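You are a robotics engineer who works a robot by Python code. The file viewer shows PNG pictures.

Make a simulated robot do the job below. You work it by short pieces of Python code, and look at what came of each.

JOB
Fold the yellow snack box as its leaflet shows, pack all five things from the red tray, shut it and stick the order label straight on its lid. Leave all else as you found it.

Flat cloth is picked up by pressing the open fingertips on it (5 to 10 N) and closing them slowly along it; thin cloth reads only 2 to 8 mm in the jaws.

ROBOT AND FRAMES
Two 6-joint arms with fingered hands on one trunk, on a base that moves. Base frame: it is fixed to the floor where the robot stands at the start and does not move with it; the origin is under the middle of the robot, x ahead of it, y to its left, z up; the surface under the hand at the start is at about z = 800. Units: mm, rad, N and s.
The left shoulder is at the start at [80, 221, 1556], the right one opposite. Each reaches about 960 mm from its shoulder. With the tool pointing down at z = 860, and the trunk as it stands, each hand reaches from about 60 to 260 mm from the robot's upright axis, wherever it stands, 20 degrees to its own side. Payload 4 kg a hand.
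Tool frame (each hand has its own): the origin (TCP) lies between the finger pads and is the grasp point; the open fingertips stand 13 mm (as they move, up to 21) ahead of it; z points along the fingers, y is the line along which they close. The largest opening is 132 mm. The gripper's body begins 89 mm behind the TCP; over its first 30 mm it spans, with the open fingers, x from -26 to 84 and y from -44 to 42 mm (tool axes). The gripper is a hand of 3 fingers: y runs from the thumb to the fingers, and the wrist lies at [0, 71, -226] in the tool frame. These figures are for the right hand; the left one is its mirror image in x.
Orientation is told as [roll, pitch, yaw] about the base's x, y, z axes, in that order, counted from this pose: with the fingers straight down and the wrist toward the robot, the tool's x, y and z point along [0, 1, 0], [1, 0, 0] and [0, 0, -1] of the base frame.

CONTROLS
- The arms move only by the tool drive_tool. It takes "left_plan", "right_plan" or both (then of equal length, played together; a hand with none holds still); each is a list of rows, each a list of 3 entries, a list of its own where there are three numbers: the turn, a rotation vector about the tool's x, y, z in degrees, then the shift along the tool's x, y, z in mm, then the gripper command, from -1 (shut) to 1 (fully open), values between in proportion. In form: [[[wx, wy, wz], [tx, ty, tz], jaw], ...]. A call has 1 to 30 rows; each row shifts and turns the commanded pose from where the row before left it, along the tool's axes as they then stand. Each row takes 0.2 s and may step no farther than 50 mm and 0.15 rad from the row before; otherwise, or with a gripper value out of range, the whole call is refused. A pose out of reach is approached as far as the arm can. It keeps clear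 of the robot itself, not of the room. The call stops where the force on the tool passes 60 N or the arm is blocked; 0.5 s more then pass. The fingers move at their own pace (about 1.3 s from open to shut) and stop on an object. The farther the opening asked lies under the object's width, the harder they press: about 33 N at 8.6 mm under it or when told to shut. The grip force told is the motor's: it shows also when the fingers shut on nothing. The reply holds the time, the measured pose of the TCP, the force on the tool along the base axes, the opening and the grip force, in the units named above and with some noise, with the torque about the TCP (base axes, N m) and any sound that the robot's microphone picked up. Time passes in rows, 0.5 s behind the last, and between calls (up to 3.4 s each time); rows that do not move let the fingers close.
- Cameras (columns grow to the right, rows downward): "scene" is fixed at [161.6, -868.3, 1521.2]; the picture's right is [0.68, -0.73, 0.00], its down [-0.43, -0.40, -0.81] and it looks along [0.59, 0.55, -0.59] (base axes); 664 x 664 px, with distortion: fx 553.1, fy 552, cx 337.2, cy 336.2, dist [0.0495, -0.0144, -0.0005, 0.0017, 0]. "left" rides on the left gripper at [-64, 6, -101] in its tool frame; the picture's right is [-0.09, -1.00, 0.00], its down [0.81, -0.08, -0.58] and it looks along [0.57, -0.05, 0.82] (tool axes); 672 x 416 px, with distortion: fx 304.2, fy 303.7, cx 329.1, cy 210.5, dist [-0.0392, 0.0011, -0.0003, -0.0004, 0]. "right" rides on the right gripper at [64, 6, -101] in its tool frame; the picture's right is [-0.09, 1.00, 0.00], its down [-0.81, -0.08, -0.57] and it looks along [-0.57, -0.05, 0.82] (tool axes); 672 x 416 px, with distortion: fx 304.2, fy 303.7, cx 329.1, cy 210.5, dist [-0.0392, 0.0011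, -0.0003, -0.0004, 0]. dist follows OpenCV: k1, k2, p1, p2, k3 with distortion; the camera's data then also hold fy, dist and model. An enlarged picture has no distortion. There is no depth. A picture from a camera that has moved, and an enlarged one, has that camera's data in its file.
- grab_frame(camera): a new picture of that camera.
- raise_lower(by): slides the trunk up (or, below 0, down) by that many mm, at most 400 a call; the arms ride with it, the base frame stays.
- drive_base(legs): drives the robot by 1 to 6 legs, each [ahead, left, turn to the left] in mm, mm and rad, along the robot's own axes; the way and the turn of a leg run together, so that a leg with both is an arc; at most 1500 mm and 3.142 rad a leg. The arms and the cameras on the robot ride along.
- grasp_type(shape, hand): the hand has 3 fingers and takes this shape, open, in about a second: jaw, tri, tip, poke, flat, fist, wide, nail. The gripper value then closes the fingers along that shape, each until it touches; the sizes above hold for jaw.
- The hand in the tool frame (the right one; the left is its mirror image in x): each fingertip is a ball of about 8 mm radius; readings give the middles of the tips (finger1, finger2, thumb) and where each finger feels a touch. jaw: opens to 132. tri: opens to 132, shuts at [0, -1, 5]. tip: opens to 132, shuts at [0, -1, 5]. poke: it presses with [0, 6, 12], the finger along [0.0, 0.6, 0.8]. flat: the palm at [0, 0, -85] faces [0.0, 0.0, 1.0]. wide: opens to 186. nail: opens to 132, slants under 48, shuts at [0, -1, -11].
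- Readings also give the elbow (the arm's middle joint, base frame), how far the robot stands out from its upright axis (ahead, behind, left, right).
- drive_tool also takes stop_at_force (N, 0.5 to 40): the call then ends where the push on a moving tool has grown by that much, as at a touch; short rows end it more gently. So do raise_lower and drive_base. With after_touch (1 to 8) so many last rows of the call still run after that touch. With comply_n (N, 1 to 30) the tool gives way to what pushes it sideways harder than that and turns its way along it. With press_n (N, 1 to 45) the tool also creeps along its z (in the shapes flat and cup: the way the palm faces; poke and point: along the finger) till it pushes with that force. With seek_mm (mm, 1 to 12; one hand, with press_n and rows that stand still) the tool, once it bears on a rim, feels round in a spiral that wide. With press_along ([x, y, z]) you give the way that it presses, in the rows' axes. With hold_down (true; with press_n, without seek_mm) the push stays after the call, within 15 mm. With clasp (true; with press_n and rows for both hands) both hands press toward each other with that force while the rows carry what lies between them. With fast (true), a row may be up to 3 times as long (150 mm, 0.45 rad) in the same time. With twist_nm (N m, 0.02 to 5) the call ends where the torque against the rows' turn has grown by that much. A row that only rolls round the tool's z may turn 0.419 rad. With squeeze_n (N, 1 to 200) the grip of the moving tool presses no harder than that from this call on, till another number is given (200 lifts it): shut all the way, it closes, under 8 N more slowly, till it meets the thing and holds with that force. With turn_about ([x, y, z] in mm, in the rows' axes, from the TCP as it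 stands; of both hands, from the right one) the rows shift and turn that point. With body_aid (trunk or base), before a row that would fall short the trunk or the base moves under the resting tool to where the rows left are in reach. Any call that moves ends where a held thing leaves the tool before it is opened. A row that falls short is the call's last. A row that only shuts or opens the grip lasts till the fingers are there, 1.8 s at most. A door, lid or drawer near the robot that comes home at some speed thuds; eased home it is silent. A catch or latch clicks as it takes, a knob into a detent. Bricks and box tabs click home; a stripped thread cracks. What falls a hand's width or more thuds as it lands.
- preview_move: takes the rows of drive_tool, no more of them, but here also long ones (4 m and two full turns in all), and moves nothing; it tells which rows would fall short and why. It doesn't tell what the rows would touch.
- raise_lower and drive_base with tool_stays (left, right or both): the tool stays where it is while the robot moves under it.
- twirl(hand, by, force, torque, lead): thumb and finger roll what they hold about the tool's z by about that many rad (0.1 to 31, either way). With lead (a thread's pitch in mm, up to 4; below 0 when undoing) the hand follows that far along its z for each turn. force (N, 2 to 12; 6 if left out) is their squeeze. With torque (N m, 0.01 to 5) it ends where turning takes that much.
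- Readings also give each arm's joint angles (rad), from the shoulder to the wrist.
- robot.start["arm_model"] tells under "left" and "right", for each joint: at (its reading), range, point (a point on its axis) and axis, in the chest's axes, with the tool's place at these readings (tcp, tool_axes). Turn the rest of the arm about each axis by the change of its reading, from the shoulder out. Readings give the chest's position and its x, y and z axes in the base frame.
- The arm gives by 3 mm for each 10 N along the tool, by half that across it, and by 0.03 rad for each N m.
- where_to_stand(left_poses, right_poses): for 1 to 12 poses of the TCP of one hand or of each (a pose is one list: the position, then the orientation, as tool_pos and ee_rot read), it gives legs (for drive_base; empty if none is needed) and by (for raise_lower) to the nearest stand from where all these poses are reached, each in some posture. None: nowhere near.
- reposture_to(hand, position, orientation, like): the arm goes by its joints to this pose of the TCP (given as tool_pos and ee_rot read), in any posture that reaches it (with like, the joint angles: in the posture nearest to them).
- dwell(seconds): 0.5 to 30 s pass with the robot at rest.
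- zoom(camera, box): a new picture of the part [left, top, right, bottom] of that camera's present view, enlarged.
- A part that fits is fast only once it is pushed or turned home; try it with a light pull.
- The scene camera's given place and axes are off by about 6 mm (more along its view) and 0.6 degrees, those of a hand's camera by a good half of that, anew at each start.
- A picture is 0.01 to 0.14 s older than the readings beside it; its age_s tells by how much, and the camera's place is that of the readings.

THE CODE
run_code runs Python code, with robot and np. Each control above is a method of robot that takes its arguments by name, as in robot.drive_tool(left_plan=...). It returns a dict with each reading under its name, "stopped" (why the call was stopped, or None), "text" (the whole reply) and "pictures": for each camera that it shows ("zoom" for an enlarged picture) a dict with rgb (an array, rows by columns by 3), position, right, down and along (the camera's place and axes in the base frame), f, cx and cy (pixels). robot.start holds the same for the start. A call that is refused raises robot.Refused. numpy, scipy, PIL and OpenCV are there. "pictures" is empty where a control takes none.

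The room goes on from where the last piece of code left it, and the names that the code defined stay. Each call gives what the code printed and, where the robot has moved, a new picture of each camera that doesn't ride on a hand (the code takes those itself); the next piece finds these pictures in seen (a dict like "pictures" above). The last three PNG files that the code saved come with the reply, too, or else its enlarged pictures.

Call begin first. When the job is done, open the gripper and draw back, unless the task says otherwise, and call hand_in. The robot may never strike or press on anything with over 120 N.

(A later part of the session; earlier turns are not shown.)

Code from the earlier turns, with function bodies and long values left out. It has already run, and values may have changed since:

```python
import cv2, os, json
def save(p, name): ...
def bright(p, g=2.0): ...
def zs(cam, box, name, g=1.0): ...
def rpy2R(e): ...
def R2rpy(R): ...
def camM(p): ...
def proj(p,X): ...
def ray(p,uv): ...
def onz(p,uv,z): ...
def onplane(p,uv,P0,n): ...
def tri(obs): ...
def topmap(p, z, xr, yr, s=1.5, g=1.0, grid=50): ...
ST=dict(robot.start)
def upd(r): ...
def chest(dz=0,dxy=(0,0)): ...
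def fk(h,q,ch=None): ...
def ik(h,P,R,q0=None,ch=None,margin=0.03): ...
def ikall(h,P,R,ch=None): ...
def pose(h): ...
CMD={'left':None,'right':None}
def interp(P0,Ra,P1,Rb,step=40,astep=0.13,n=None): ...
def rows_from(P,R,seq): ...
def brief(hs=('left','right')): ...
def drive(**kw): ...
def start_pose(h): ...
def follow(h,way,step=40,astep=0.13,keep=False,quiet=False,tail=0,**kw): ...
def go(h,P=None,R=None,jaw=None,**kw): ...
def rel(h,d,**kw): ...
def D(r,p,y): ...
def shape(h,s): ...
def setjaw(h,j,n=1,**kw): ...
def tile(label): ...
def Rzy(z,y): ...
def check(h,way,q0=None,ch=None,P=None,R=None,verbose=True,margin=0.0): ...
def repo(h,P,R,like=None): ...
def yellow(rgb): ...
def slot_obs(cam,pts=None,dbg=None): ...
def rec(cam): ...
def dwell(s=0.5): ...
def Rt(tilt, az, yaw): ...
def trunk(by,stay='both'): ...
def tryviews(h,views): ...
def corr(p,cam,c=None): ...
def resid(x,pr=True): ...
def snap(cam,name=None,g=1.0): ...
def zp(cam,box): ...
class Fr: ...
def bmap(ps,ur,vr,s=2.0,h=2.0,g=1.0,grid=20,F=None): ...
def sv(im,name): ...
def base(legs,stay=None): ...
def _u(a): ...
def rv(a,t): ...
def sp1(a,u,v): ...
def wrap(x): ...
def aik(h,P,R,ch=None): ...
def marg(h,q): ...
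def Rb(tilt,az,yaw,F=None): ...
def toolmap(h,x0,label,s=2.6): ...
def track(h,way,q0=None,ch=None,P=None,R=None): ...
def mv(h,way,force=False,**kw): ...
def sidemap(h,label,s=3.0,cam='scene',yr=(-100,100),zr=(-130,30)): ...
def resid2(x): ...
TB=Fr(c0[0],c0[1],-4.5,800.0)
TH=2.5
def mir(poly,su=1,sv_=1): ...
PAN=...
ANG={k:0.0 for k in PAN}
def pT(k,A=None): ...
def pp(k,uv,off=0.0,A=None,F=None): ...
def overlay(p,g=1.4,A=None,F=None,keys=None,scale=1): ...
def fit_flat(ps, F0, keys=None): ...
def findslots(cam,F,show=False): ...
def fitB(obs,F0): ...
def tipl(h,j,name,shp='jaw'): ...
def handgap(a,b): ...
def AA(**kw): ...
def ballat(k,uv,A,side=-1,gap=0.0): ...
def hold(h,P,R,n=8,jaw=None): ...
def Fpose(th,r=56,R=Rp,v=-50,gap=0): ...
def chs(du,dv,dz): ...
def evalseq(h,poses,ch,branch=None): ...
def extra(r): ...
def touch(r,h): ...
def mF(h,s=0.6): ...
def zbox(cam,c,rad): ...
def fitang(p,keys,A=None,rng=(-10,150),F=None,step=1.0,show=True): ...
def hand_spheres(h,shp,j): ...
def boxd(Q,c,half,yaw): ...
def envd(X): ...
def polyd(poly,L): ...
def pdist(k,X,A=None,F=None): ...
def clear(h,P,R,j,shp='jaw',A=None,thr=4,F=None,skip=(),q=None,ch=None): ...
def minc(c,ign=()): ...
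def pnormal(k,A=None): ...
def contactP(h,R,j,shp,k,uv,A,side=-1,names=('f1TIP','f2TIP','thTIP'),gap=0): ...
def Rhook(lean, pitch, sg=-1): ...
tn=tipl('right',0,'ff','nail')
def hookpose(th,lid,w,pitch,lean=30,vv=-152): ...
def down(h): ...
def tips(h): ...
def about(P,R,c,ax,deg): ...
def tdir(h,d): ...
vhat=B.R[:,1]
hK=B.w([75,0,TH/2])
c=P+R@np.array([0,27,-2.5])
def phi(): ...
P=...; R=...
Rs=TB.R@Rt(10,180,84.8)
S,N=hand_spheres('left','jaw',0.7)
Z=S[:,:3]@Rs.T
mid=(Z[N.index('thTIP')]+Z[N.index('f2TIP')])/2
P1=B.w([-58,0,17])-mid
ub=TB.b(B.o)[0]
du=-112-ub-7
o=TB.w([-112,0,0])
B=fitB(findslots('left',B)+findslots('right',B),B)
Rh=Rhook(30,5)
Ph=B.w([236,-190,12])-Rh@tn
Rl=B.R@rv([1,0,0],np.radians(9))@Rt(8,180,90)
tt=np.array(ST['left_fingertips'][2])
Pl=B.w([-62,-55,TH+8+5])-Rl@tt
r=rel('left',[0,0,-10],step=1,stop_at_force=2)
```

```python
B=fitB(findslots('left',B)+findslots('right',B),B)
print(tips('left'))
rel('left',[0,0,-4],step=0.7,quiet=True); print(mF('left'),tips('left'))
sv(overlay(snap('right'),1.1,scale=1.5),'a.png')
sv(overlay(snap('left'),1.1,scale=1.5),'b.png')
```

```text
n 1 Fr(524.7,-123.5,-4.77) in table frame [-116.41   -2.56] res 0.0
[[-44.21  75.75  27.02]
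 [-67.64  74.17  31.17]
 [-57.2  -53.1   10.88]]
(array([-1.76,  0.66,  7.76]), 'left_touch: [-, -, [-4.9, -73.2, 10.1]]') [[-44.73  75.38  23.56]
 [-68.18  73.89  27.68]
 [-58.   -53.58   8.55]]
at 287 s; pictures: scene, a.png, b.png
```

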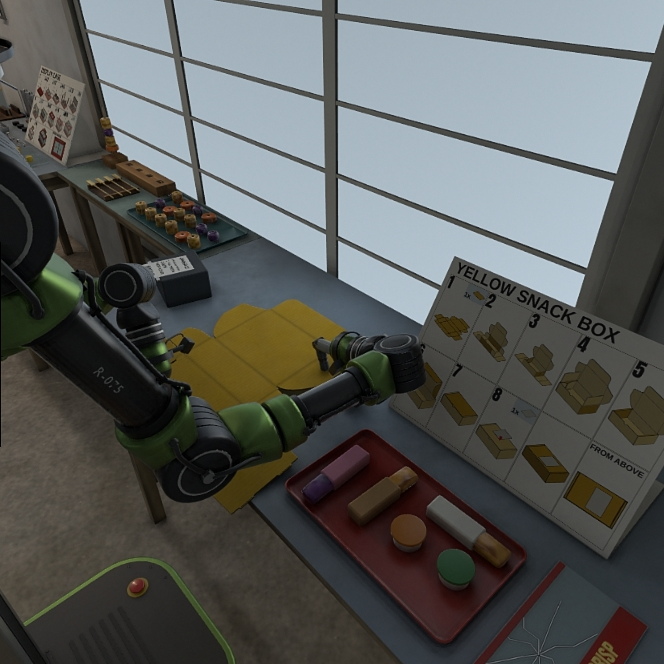

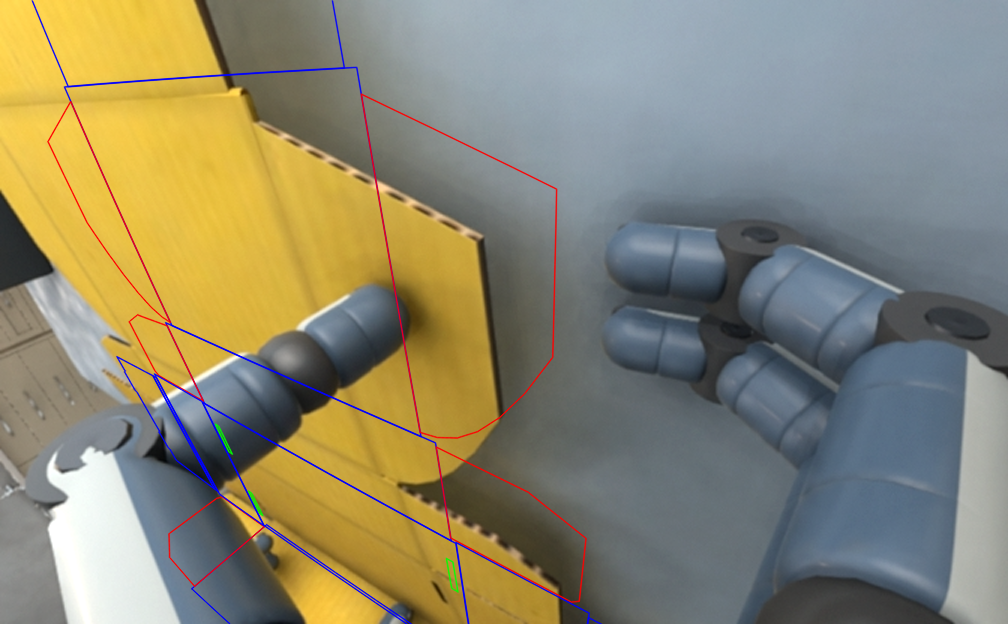

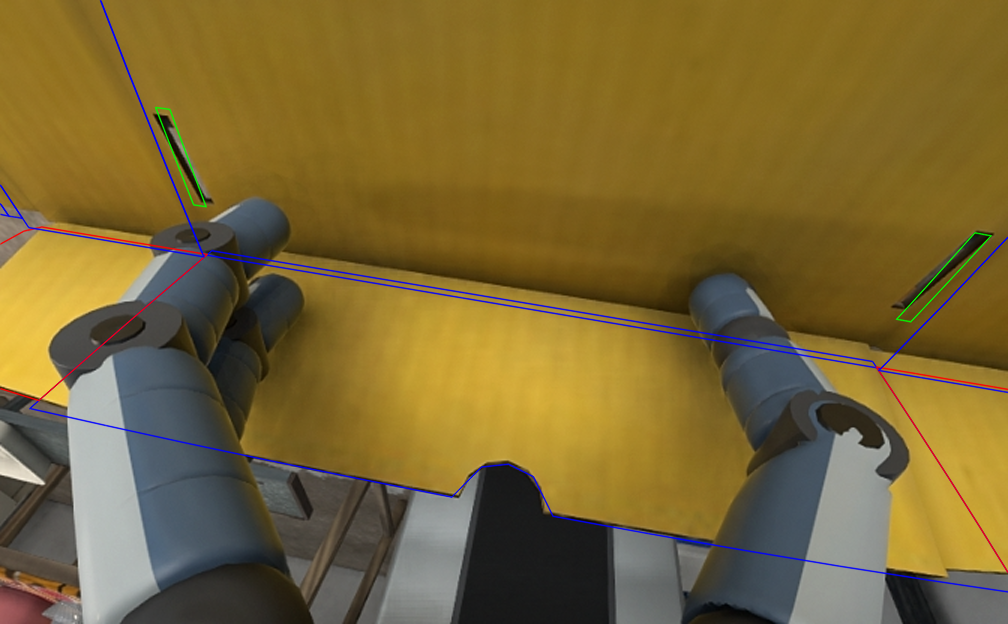

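```python
print(tips('right'))
c=tips('right')[:2].mean(0)
rel('right',B.R@np.array([232-c[0],-149-c[1],15-c[2]]),step=5); print(tips('right'))
sv(bright(snap('right'),1.1),'a.png')
rel('left',[0,0,10],step=1,quiet=True)
mv('left',[(B.w([-20,5,45]),Rb(0,0,90))],step=8,quiet=True)
mv('left',[(B.w([28,10,48]),Rb(12,0,90))],step=10)
sv(overlay(snap('left'),1.1,scale=1.5),'b.png')
sv(bright(snap('right'),1.1),'c.png')
```

```text
[[ 251.04 -191.06   12.52]
 [ 227.1  -191.4    10.78]
 [ 236.88 -136.69   44.22]]
  R [ 746.6 -258.9  822.5] [  5.8  29.9 -91.8] F [ 0.1 -0.1  0.6] w 45.6 g 0.1 q [ 0.05  0.21  0.    1.43  1.22 -1.61  1.54]
[[ 244.55 -149.36   17.15]
 [ 220.61 -149.7    15.41]
 [ 230.39  -94.96   48.79]]
  L [ 554.1 -116.6  848.4] [-11.8   0.1  85.5] F [ 0.1 -1.1  0.1] w 112.2 g 0.1 q [-0.4  -0.35  0.    2.26  0.56 -1.45  1.96]
at 294 s; pictures: scene, a.png, b.png, c.png
```

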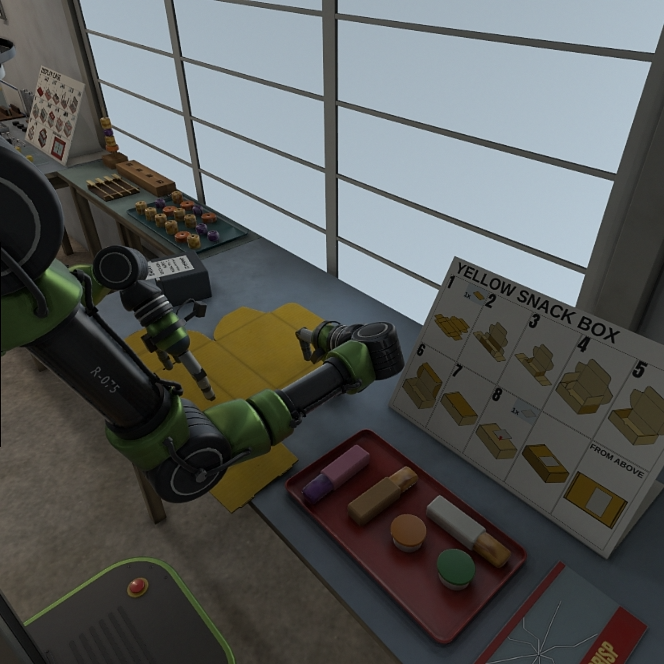

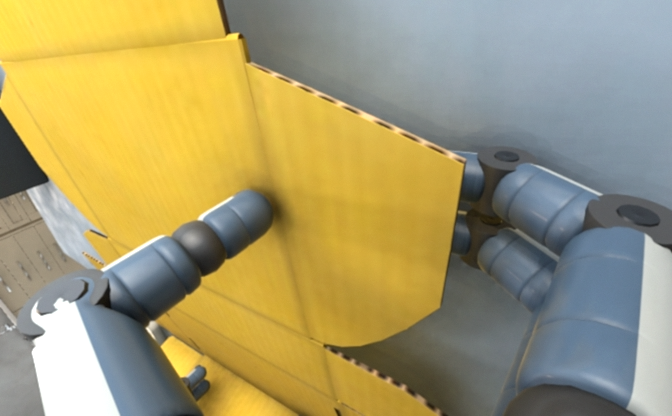

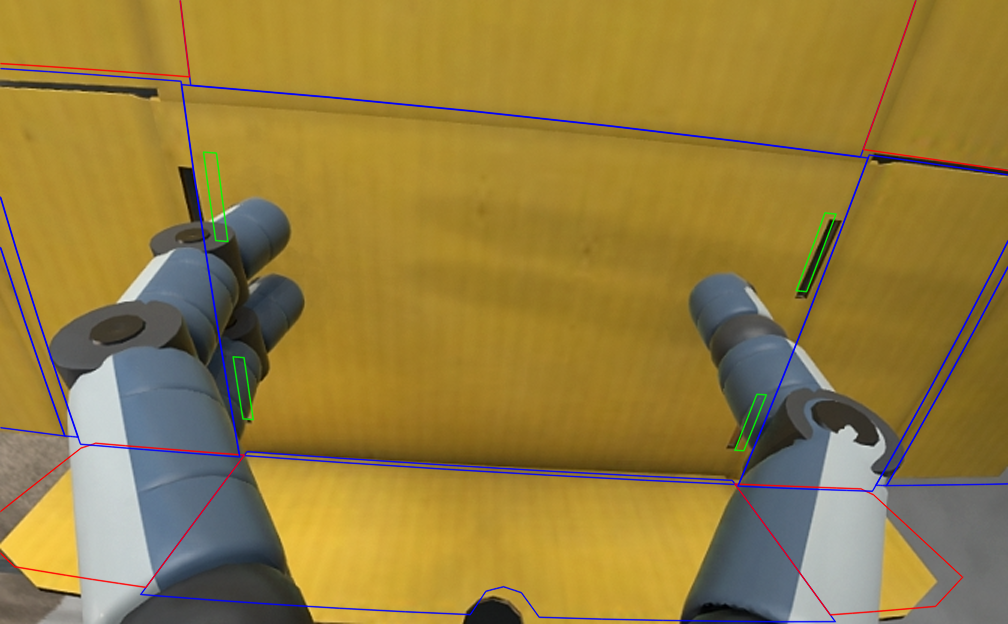

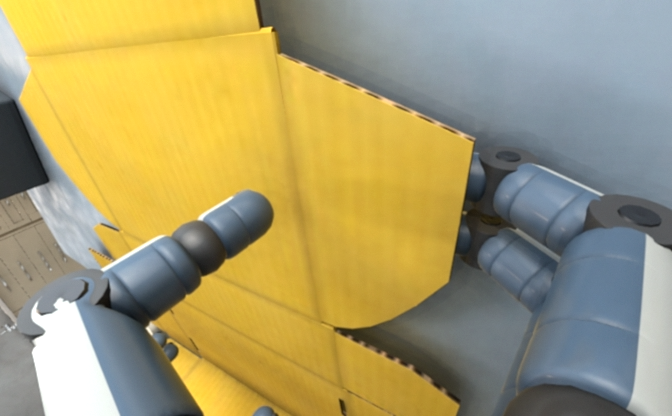

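```python
Rl=B.R@rv([1,0,0],np.radians(1.5))@Rt(12,0,90)
hold('left',B.w([30,0,20]),Rl,n=26); print(tips('left'),touch(ST,'left'))
B=fitB(findslots('left',B)+findslots('right',B),B)
vhat=B.R[:,1]; hK=B.w([75,0,TH/2])
def hookinfo():
    c=tips('right')[:2].mean(0); return np.round([np.degrees(np.arctan2(c[2]-1.25,c[0]-75)),np.hypot(c[2]-1.25,c[0]-75),c[1]],1)
print(hookinfo())
def hookat(ph,pitch,r=158,v=-146,lean=30):
    R=Rhook(lean,pitch); c=B.w([75+r*np.cos(np.radians(ph)),v,1.25+r*np.sin(np.radians(ph))]); return c-R@tn,R
for ph0,ph1 in((6,25),(25,45)):
    w=[hookat(a,a+2) for a in np.arange(ph0+2,ph1+.1,2)]
    mv('right',w,keep=True,quiet=True); print(hookinfo(),mF('right'),ST['left_tool_pos'])
p=snap('right'); 
sv(overlay(p,1.1,scale=1.5,A=AA(K=32,lid=16,wR=14)),'a.png')
sv(overlay(zbox('scene',B.w([120,0,60]),260),1.8,A=AA(K=32,lid=16,wR=14)),'b.png')
```

```text
STOP stopped in row 7 (left hand): the force on the tool changed by as much as was asked; the commanded pose now lies on the row's line, as far along as the tool got
  L [ 555.8 -126.3  817.2] [-12.1  -1.2  84.9] F [-3.3  1.1 25.2] w 111.3 g 0.1 q [-0.45 -0.34  0.    2.17  0.53 -1.36  1.95]
[[ 44.93  64.49  15.09]
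 [ 21.09  65.01  10.88]
 [ 31.81 -64.59  11.13]] left_touch: [-, [16.0, 70.3, 12.0], [5.3, -71.0, 11.8]]
n 2 Fr(524.5,-120.2,-4.77) in table frame [-116.84    0.68] res 1.0
[   5.1  159.4 -152. ]
[  24.4  157.6 -146.4] (array([ 0.28, -0.43, -2.54]), 'right_touch: [[10.9, 26.1, -16.1], [-12.4, 26.9, -15.8], -]') [555.9, -125.8, 817.2]
[  45.9  159.7 -147.9] (array([ 0.48, -0.85, -2.47]), 'right_touch: [[10.9, 26.9, -16.2], [-11.3, 26.8, -15.4], -]') [555.3, -124.9, 816.9]
at 305 s; pictures: scene, a.png, b.png
```

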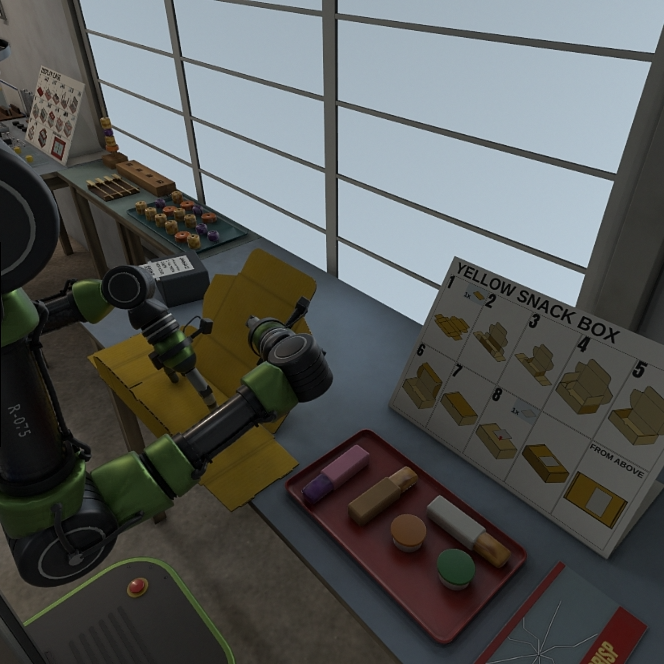

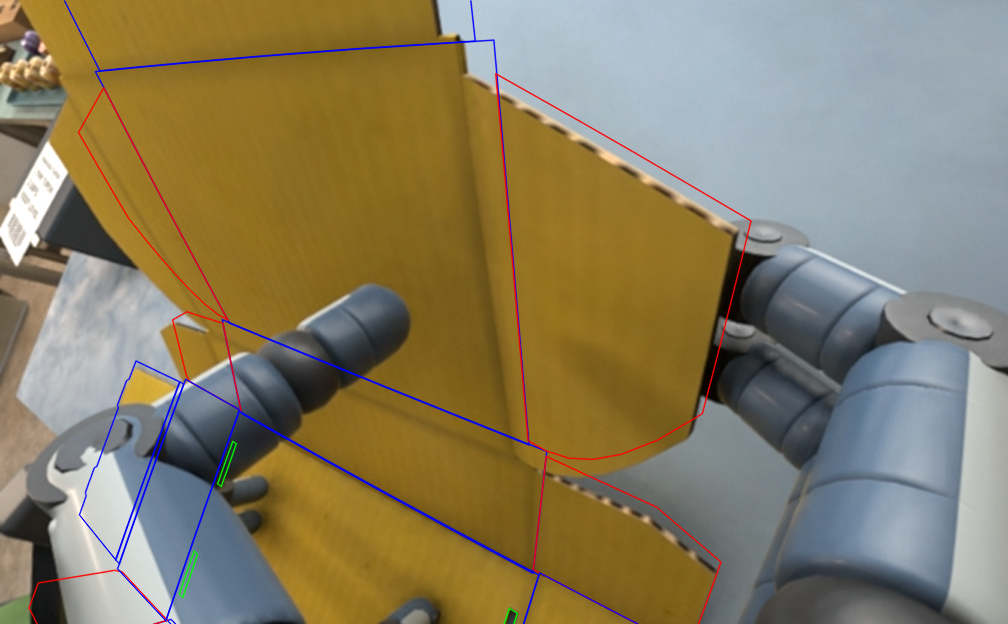

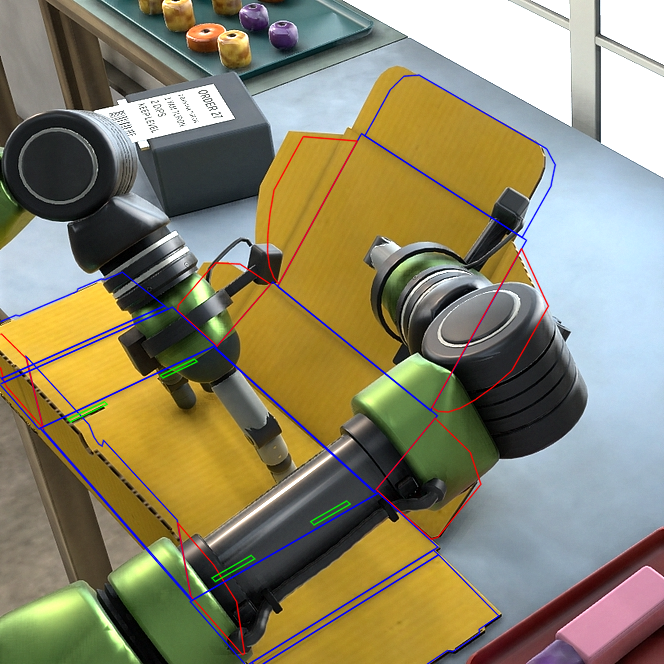

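```python
from scipy.optimize import minimize
def edge_samples(k):
    poly=np.array(PAN[k][3],float); out=[]
    for i in range(len(poly)):
        a,b=poly[i],poly[(i+1)%len(poly)]; L=np.linalg.norm(b-a); n=max(1,int(L/5))
        for j in range(n): out.append([*(a+(b-a)*(j+.5)/n),*((b-a)/L)])
    return np.array(out)
ES={k:edge_samples(k) for k in PAN}
for k in PAN:   # keep free edges only
    s_=ES[k]; nrm=np.c_[s_[:,3],-s_[:,2]]; keep=np.ones(len(s_),bool)
    for k2 in PAN:
        if k2!=k and (PAN[k2][0]==k or PAN[k][0]==k2): keep&=polyd(np.array(PAN[k2][3],float),s_[:,:2])>0.3
    ES[k]=s_[keep]
ES['base']=np.array([[su*u,sg*110,1,0] for su in(1,-1) for sg in(1,-1) for u in(27,33,39,45,51)],float)
def ymaps(p,sig):
    a=np.asarray(p['rgb']).astype(np.float32)
    y=np.clip(((a[...,0]+a[...,1])/2-a[...,2])/(a[...,0]+a[...,1]+20)*2,0,0.6)/0.6*np.clip((a[...,0]-a[...,1]*0.85)/(a[...,0]+10)*8,0,1)
    l=np.log(a.mean(2)+10)*0.5
    g=cv2.GaussianBlur(np.dstack([y,l]),(0,0),sig); return cv2.Sobel(g,cv2.CV_32F,1,0)*sig/8*2.5,cv2.Sobel(g,cv2.CV_32F,0,1)*sig/8*2.5
def escore(ps,maps,A,F,keys):
    tot=0
    X=np.vstack([pp(k,ES[k][:,:2],0,A,F) for k in keys]); X2=np.vstack([pp(k,ES[k][:,:2]+ES[k][:,2:],0,A,F) for k in keys])
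    for p,(gx,gy) in zip(ps,maps):
        uv=proj(p,X); t=proj(p,X2)-uv; t/=np.linalg.norm(t,axis=1,keepdims=True)+1e-9
        ok=((X-p['position'])@p['along']>20); H,W=gx.shape[:2]; ok&=(uv[:,0]>1)&(uv[:,0]<W-2)&(uv[:,1]>1)&(uv[:,1]<H-2)
        if not ok.any(): continue
        m=uv[ok].astype(np.float32).reshape(-1,1,2)
        a=cv2.remap(gx,m,None,cv2.INTER_LINEAR)[:,0]; b=cv2.remap(gy,m,None,cv2.INTER_LINEAR)[:,0]
        d=np.abs(-t[ok,1:2]*a+t[ok,0:1]*b); tot+=np.minimum(d[:,0]+np.minimum(d[:,1],0.3),1).sum()
    return tot
def fitall(ps,free,keys=None,A=None,F=None,pose_free=True,sigs=(7,3,1.5),setg=True):
    global B
    A=dict(A or ANG); F=F or B; keys=keys or list(PAN)
    x=np.array([F.o[0],F.o[1],F.yaw]+[A[k] for k in free],float)
    def un(x):
        A2=dict(A); A2.update({k:float(v) for k,v in zip(free,x[3:])}); return A2,Fr(x[0],x[1],x[2],800)
    for sg in sigs:
        maps=[ymaps(p,sg) for p in ps]; f=lambda x:escore(ps,maps,*un(x),keys); best=f(x)
        for it in range(3):
            for i in range(0 if pose_free else 3,len(x)):
                st=(0.25 if i<2 else 0.08 if i==2 else 0.3)*sg
                for d in (-4,-2,-1,1,2,4) if it==0 else (-1,-0.5,0.5,1):
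                    y=x.copy(); y[i]+=d*st; v=f(y)
                    if v>best: best,x=v,y
    A2,F2=un(x); print('fit',F2,TB.b(F2.o)[:2],{k:round(A2[k],1) for k in free},'score %.0f'%best)
    if setg: B=F2; ANG.update(A2)
    return A2,F2
ps=[zbox('scene',B.w([60,0,60]),300),snap('right'),snap('left')]
B=Fr(B.o[0],B.o[1],-2.5,800)
fitall(ps,['F','K','lid','wR','wL','tuck'],A=AA(K=33,lid=15,wR=14,F=88))
sv(overlay(ps[0],1.8,scale=1.4),'a.png'); sv(overlay(ps[1],1.2,scale=1.4),'b.png'); sv(overlay(ps[2],1.2,scale=1.4),'c.png')
```

```text
fit Fr(521.8,-122.0,-3.80) [-119.38   -1.28] {'F': 72.1, 'K': 38.4, 'lid': 10.9, 'wR': 15.4, 'wL': 2.9, 'tuck': 2.6} score 362
at 305 s; pictures: a.png, b.png, c.png
```

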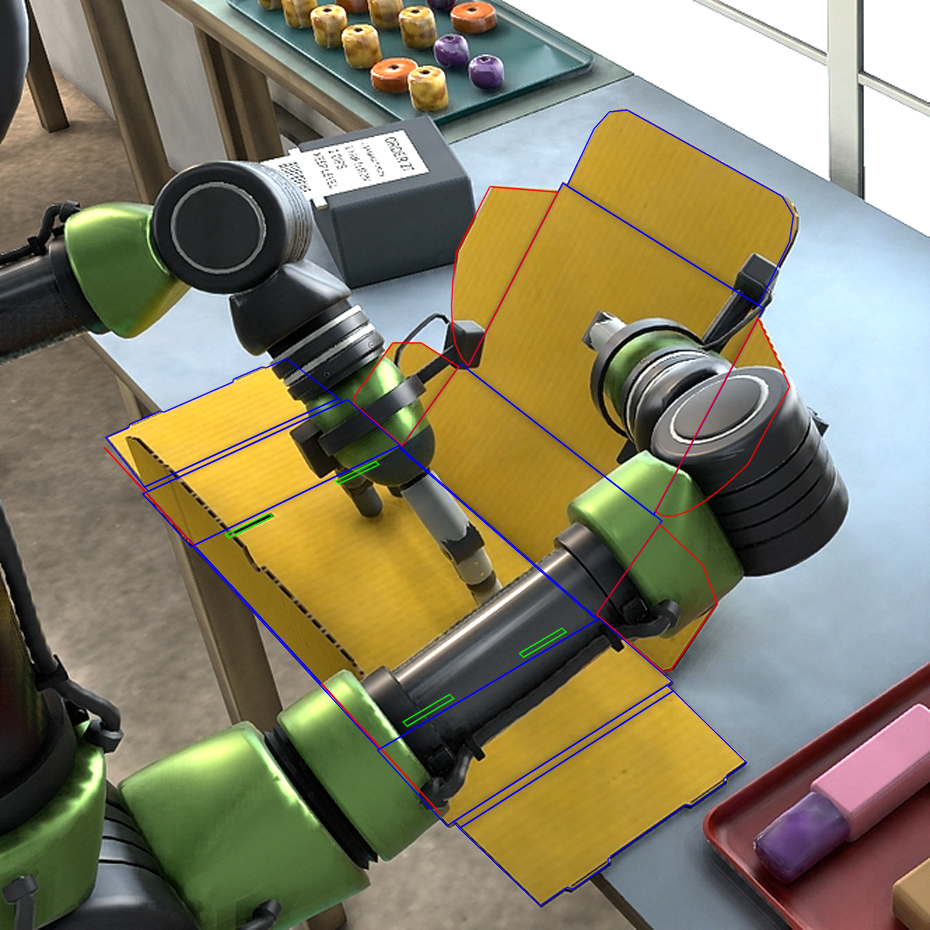

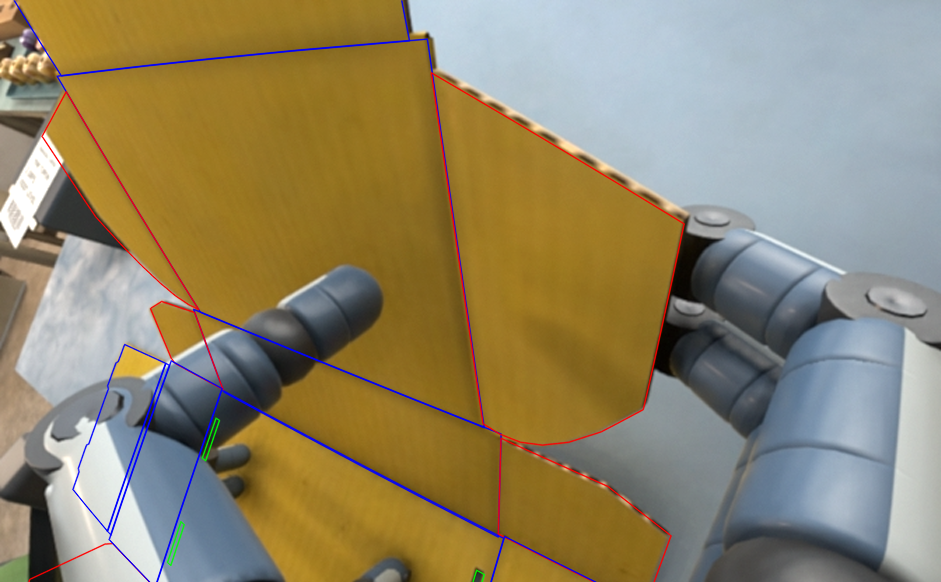

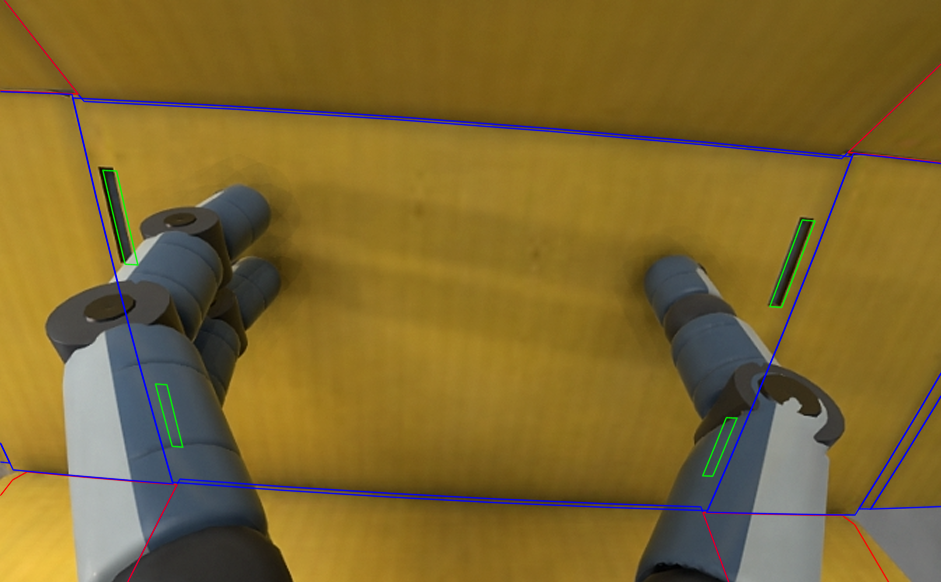

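```python
ANG['F']=fitang(ps[0],['F','eFL'],rng=(78,110))
for K in(60,68,75): print(K,clear('left',*pose('left'),0.7,A=AA(K=K,lid=9),thr=15,skip=('base','table')))
for ph in(55,65,75): print(ph,handgap((*pose('left'),.7),(*hookat(ph,min(ph,55)),0,'nail')))
pit=lambda a:np.interp(a,[0,45,75,140],[2,47,60,100])
w=[hookat(a,pit(a)) for a in np.arange(47,73.1,2)]
mv('right',w,keep=True,quiet=True); print(hookinfo(),mF('right'),ST['left_tool_pos'])
ps=[zbox('scene',B.w([60,0,60]),300),snap('right')]
fitall(ps,['K','lid','wR'],A=AA(K=66,lid=9,wR=12))
sv(overlay(ps[0],1.8),'a.png'); sv(overlay(ps[1],1.2),'b.png')
w=[hookat(a,pit(a)) for a in np.arange(71,36,-3)]
mv('right',w,keep=True,quiet=True); print(hookinfo(),mF('right'))
ps=[zbox('scene',B.w([60,0,60]),300),snap('right')]
fitall(ps,['K','lid','wR'],A=AA(K=38,lid=2,wR=4)); sv(overlay(ps[1],1.2),'c.png')
```

```text
angle F 89.0 score 157 vs median 66
60 {}
68 {}
75 {'lid:cam': 5.8}
55 (np.float64(60.5), 'cam', 'thm')
65 (np.float64(62.0), 'cam', 'thm')
75 (np.float64(57.2), 'body', 'thm')
[  74.   159.8 -147.3] (array([ 1.67, -1.2 , -0.7 ]), 'right_touch: [-, [-13.9, 27.0, -14.9], -]') [555.3, -124.9, 816.9]
fit Fr(521.7,-120.7,-3.68) [-119.55   -0.03] {'K': 67.5, 'lid': 11.3, 'wR': 15.8} score 317
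[  38.7  160.  -146.6] (array([-0.02, -0.19, -0.27]), '')
fit Fr(522.5,-122.5,-3.80) [-118.66   -1.72] {'K': 40.7, 'lid': 1.2, 'wR': 3.9} score 331
at 313 s; pictures: scene, a.png, b.png, c.png
```

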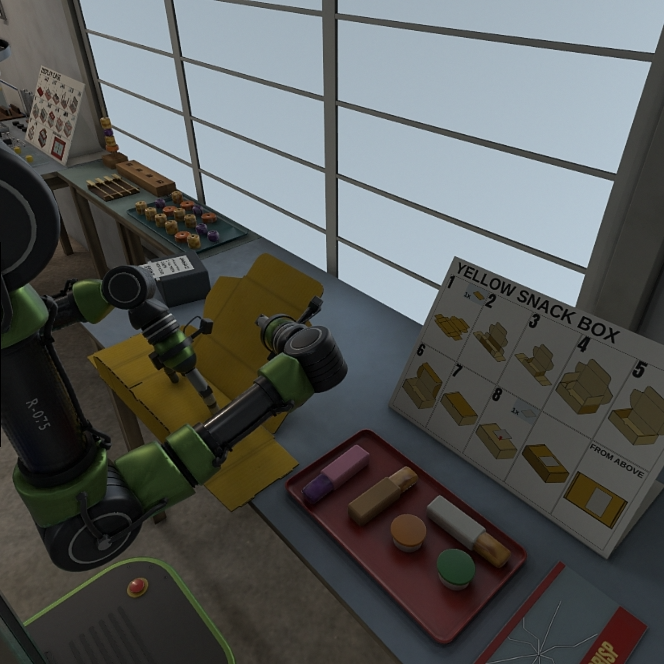

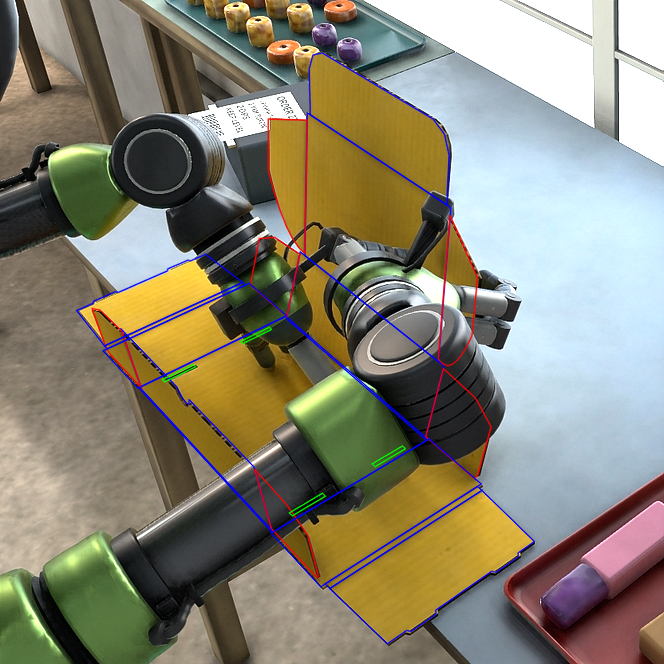

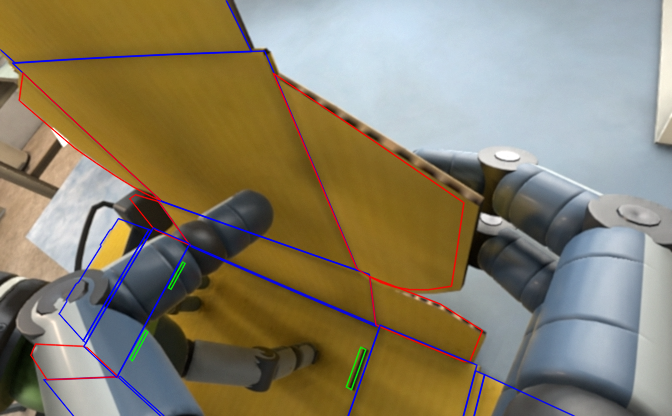

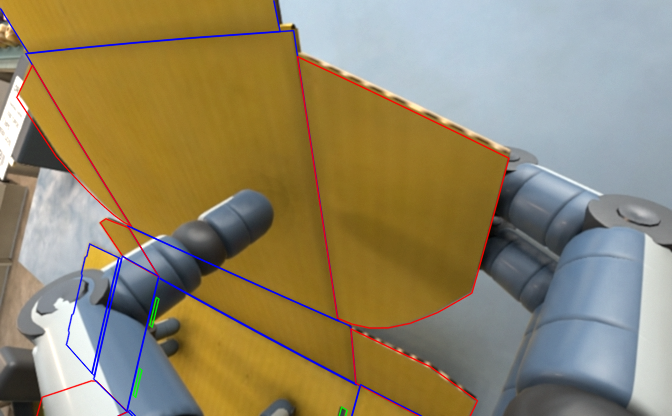

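```python
pit=lambda a:np.interp(a,[0,45,75,142],[2,47,66,112])
seq=[hookat(a,pit(a)) for a in range(40,143,17)]
for yaw,j in((140,0.0),(150,0.0),(120,-0.2)):
    Pl=B.w([32,230,16]); Rl=Rb(0,0,yaw)
    print(yaw,[minc(clear('left',Pl,Rl,j,A=AA(K=K,lid=10),thr=40,skip=('base','table','SL','TL','IL'))) for K in(60,90,110,133)],B.b(Pl+hand_spheres('left','jaw',j)[0][[18,37,56],:3]@Rl.T).round(0).tolist())
for du,dv,dz in((0,0,0),(-70,0,0),(-70,40,0),(-120,40,0),(-120,40,40)):
    ch=chs(du,dv,dz); a=evalseq('right',seq,ch,'A'); c=evalseq('left',[(B.w([32,230,16]),Rb(0,0,140))]*2,ch,'A')
    print(du,dv,dz,'R %.2f %.2f'%a[:2],np.round(a[2][-1],2),'L %.2f'%c[0])
for ph,K in((100,93),(120,113),(138,130)):
    P,R=hookat(ph,pit(ph)); q=[q for q in aik('right',P,R,chs(-120,40,0)) if q[5]<0][0]
    print(ph,clear('right',P,R,0,'nail',AA(K=K,lid=13,wR=12),thr=12,q=q,ch=chs(-120,40,0)))
```

```text
140 [(14.1, 'eKL:thm'), (0.4, 'eKL:thm'), (6.1, 'eKL:thm'), (10.2, 'eKL:thd')] [[8.0, 266.0, 11.0], [-7.0, 247.0, 11.0], [64.0, 203.0, 12.0]]
150 [(16.2, 'eKL:thm'), (9.6, 'eKL:thm'), (5.9, 'wL:clamp'), (17.2, 'eKL:thd')] [[2.0, 261.0, 11.0], [-10.0, 240.0, 11.0], [68.0, 209.0, 12.0]]
120 [(22.9, 'eKL:thd'), (4.9, 'eKL:thm'), (-8.4, 'eKL:thm'), (0.5, 'eKL:thd')] [[25.0, 266.0, 11.0], [4.0, 254.0, 11.0], [50.0, 199.0, 12.0]]
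0 0 0 R 0.19 0.13 [ 0.52 -0.72  0.    1.73  1.57 -1.81 -0.91] L 0.37
-70 0 0 R 0.47 0.14 [ 0.22 -0.58  0.    1.69  1.73 -1.54 -0.83] L 0.52
-70 40 0 R 0.20 0.13 [ 0.52 -0.55  0.    1.68  1.6  -1.81 -0.78] L 0.49
-120 40 0 R 0.33 0.13 [ 0.38 -0.44  0.    1.62  1.66 -1.68 -0.74] L 0.62
-120 40 40 R 0.32 0.13 [ 0.38 -0.38  0.    1.45  1.65 -1.69 -0.86] L 0.72
100 {'wR:f1m': 6.1, 'wR:f1d': 5.1, 'wR:f1TIP': 4.1, 'wR:f2m': -1.4, 'wR:f2d': -4.0, 'wR:f2TIP': -5.0}
120 {'wR:f1m': 7.2, 'wR:f1d': 6.2, 'wR:f1TIP': 5.3, 'wR:f2m': -2.2, 'wR:f2d': -5.2, 'wR:f2TIP': -6.1}
138 {'wR:f1m': 5.9, 'wR:f1d': 4.3, 'wR:f1TIP': 3.4, 'wR:f2m': -3.6, 'wR:f2d': -8.0, 'wR:f2TIP': -8.0}
at 313 s; pictures: none, as the robot has not moved
```

```python
Pl=B.w([24,234,18]); Rl=Rb(4,-90,160)
print([minc(clear('left',Pl,Rl,-0.05,A=AA(K=K,lid=10),thr=40,skip=('base','table','SL','TL','IL'))) for K in(60,90,100,110,120,133)])
rel('left',[0,0,15],quiet=True)
mv('left',[(B.w([15,30,70]),None),(B.w([15,170,70]),Rb(5,0,110),0.2),(Pl+[0,0,40],Rl,-0.05)],step=25)
hold('left',Pl,Rl,n=28); print(tips('left'),touch(ST,'left'))
ps=[zbox('scene',B.w([60,0,60]),300),snap('right')]
fitall(ps,['K','lid','wR'],sigs=(3,1.5))
w=[hookat(a,pit(a)) for a in np.arange(40,101,2.5)]
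mv('right',w,keep=True,quiet=True); print(hookinfo(),mF('right'),ST['left_tool_pos'])
ps=[zbox('scene',B.w([30,0,90]),300),snap('right')]
fitall(ps,['K','lid','wR'],A=AA(K=94,lid=12,wR=12))
sv(overlay(ps[0],1.8,scale=1.3),'a.png'); sv(overlay(ps[1],1.2),'b.png')
```

```text
[(31.3, 'eKL:thm'), (25.0, 'eKL:thm'), (22.6, 'wL:clamp'), (15.3, 'wL:clamp'), (27.1, 'wL:clamp'), (28.2, 'eKL:thd')]
  ! left hand out of reach, approached as far as the arm can: row 10 (row 10: the arm would meet the robot's body; short by 10.0 mm and 0.122 rad)
  L [547.2  45.7 870. ] [ -4.6   2.  106.3] F [-0.6  0.6 -0.4] w 75.5 g 0.1 q [ 0.3  -0.41  0.    2.38  0.74 -1.75  1.83]
  ! left hand out of reach, approached as far as the arm can: row 1 (row 1: the arm would meet the robot's body; short by 11.0 mm and 0.122 rad)
  ! left hand out of reach, approached as far as the arm can: row 2 (row 2: the arm would meet the robot's body; short by 3.0 mm and 0.0 rad)
  ! left hand out of reach, approached as far as the arm can: row 1 (row 1: the arm would meet the robot's body; short by 0.0 mm and 0.0 rad)
  L [546.9  46.6 866.5] [ -4.7   1.9 106.9] F [-0.3  0.3  0. ] w 63.1 g 0.1 q [ 0.3  -0.42  0.    2.37  0.74 -1.74  1.83]
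[[ 11.21 211.12  60.73]
 [-10.94 201.59  58.39]
 [ 29.03 132.08  63.96]] 
fit Fr(521.9,-122.3,-4.04) [-119.24   -1.58] {'K': 40.0, 'lid': 0.9, 'wR': 3.7} score 352
  ! right hand out of reach, approached as far as the arm can: row 25 (row 25: the arm would meet the robot's body; short by 4.0 mm and 0.017 rad)
[  98.4  157.6 -148.8] (array([ 0.17, -0.84,  0.21]), 'right_touch: [[9.7, 24.8, -14.4], -, -]') [547.5, 47.5, 851.4]
fit Fr(504.8,-128.5,-4.00) [-135.82   -9.09] {'K': 108.7, 'lid': 8.8, 'wR': -1.4} score 88
at 324 s; pictures: scene, a.png, b.png
```

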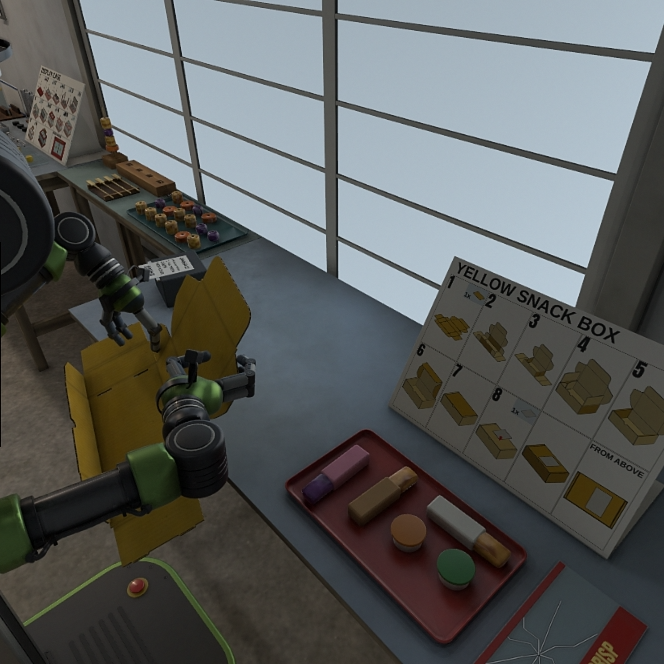

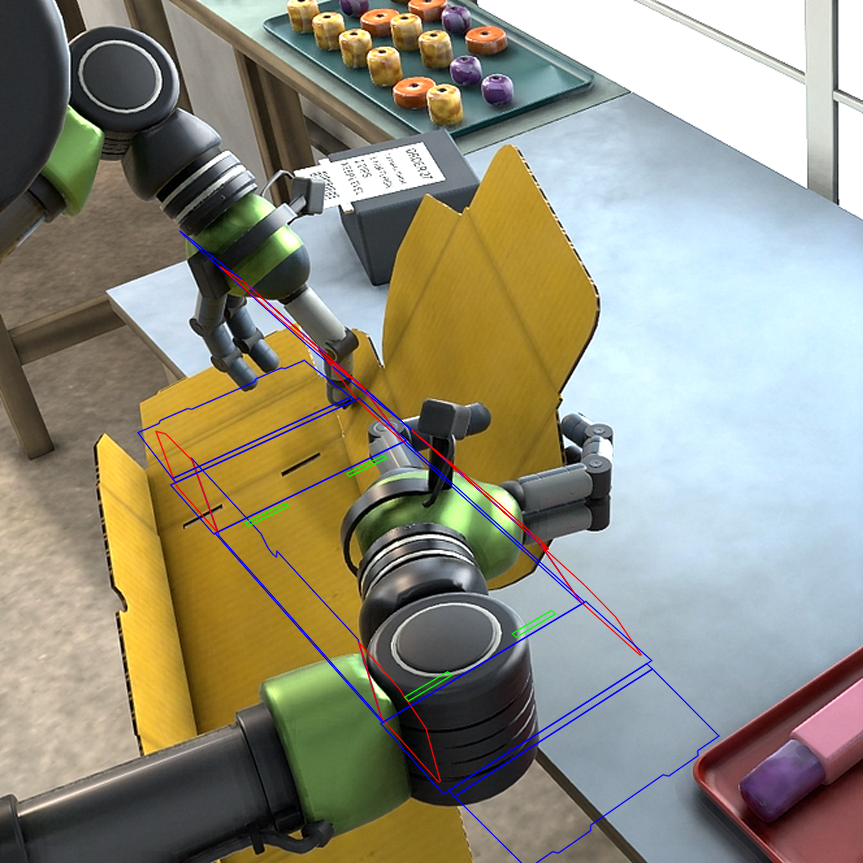

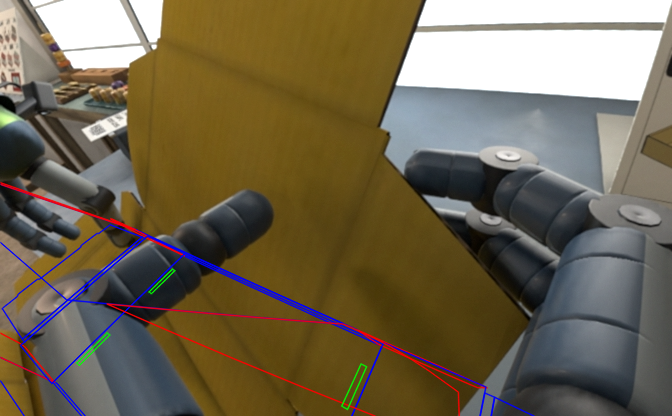

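```python
def drive(**kw):
    r=upd(robot.drive_tool(**kw)); extra(r)
    if 'out of reach' in r['text']:
        CMD['left']=CMD['right']=None; raise RuntimeError('fell short')
    return r
pS=zp('scene',[30,230,370,570]); sv(cv2.resize(bright(pS,1.9),None,fx=1.5,fy=1.5,interpolation=cv2.INTER_CUBIC),'a.png')
pl=snap('left'); pr=snap('right')
sv(cv2.resize(bright(pl,1.3),None,fx=1.5,fy=1.5,interpolation=cv2.INTER_CUBIC),'b.png'); sv(cv2.resize(bright(pr,1.3),None,fx=1.5,fy=1.5,interpolation=cv2.INTER_CUBIC),'c.png')
B=TB
print(tips('left'),tips('right')); print(ST['text'])
```

```text
[[-109.42  210.44   45.47]
 [-131.47  200.68   43.15]
 [ -91.61  133.2    48.74]] [[ -64.02 -150.05  168.75]
 [ -68.26 -150.06  145.21]
 [ -98.63  -96.02  162.09]]
time_s: 324.5
left_tool_pos: [547.5, 47.5, 851.4]
left_ee_rot: [-0.081, 0.037, 1.864]
left_force: [-0.4, -0.9, 0.0]
left_mean force: [-0.79, -0.07, 0.39]
left_still pressing with: 28
left_wrist_torque: [-0.02, 0.01, -0.04]
left_width: 62.8
left_finger_force: 0.1
left_shape: jaw
left_fingertips: [[-12.2, 39.0, 5.5], [12.0, 38.0, 5.9], [-0.8, -39.5, 4.2]]
left_touch: [-, -, [-4.5, -44.0, 14.8]]
left_joint angles: [0.293, -0.428, 0.0, 2.335, 0.731, -1.707, 1.803]
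left_elbow: [179.8, 45.1, 996.4]
right_tool_pos: [559.6, -241.3, 958.1]
right_ee_rot: [1.446, 0.069, -1.12]
right_force: [1.0, 0.0, -0.4]
right_mean force: [0.11, -0.85, 0.21]
right_wrist_torque: [0.0, 0.02, -0.01]
right_width: 45.7
right_finger_force: 0.0
right_shape: nail
right_fingertips: [[11.6, 31.7, -10.9], [-12.3, 31.2, -11.6], [0.3, -31.8, -12.1]]
right_touch: [[9.7, 24.8, -14.4], -, -]
right_joint angles: [0.183, -0.682, 0.0, 2.194, 1.531, -1.417, 0.08]
right_elbow: [62.8, -314.7, 1038.1]
trunk travel left (down, up): [-608.0, 232.0]
robot x, y, heading: [200.7, -142.5, -0.084]
stands out: [404.0, 290.0, 344.0, 304.0]
chest position: [200.6, -142.0, 1354.5]
chest axes: [[0.9968, -0.08, -0.0001], [0.08, 0.9968, 0.0], [0.0001, 0.0, 1.0]]
at 324 s; pictures: a.png, b.png, c.png
```

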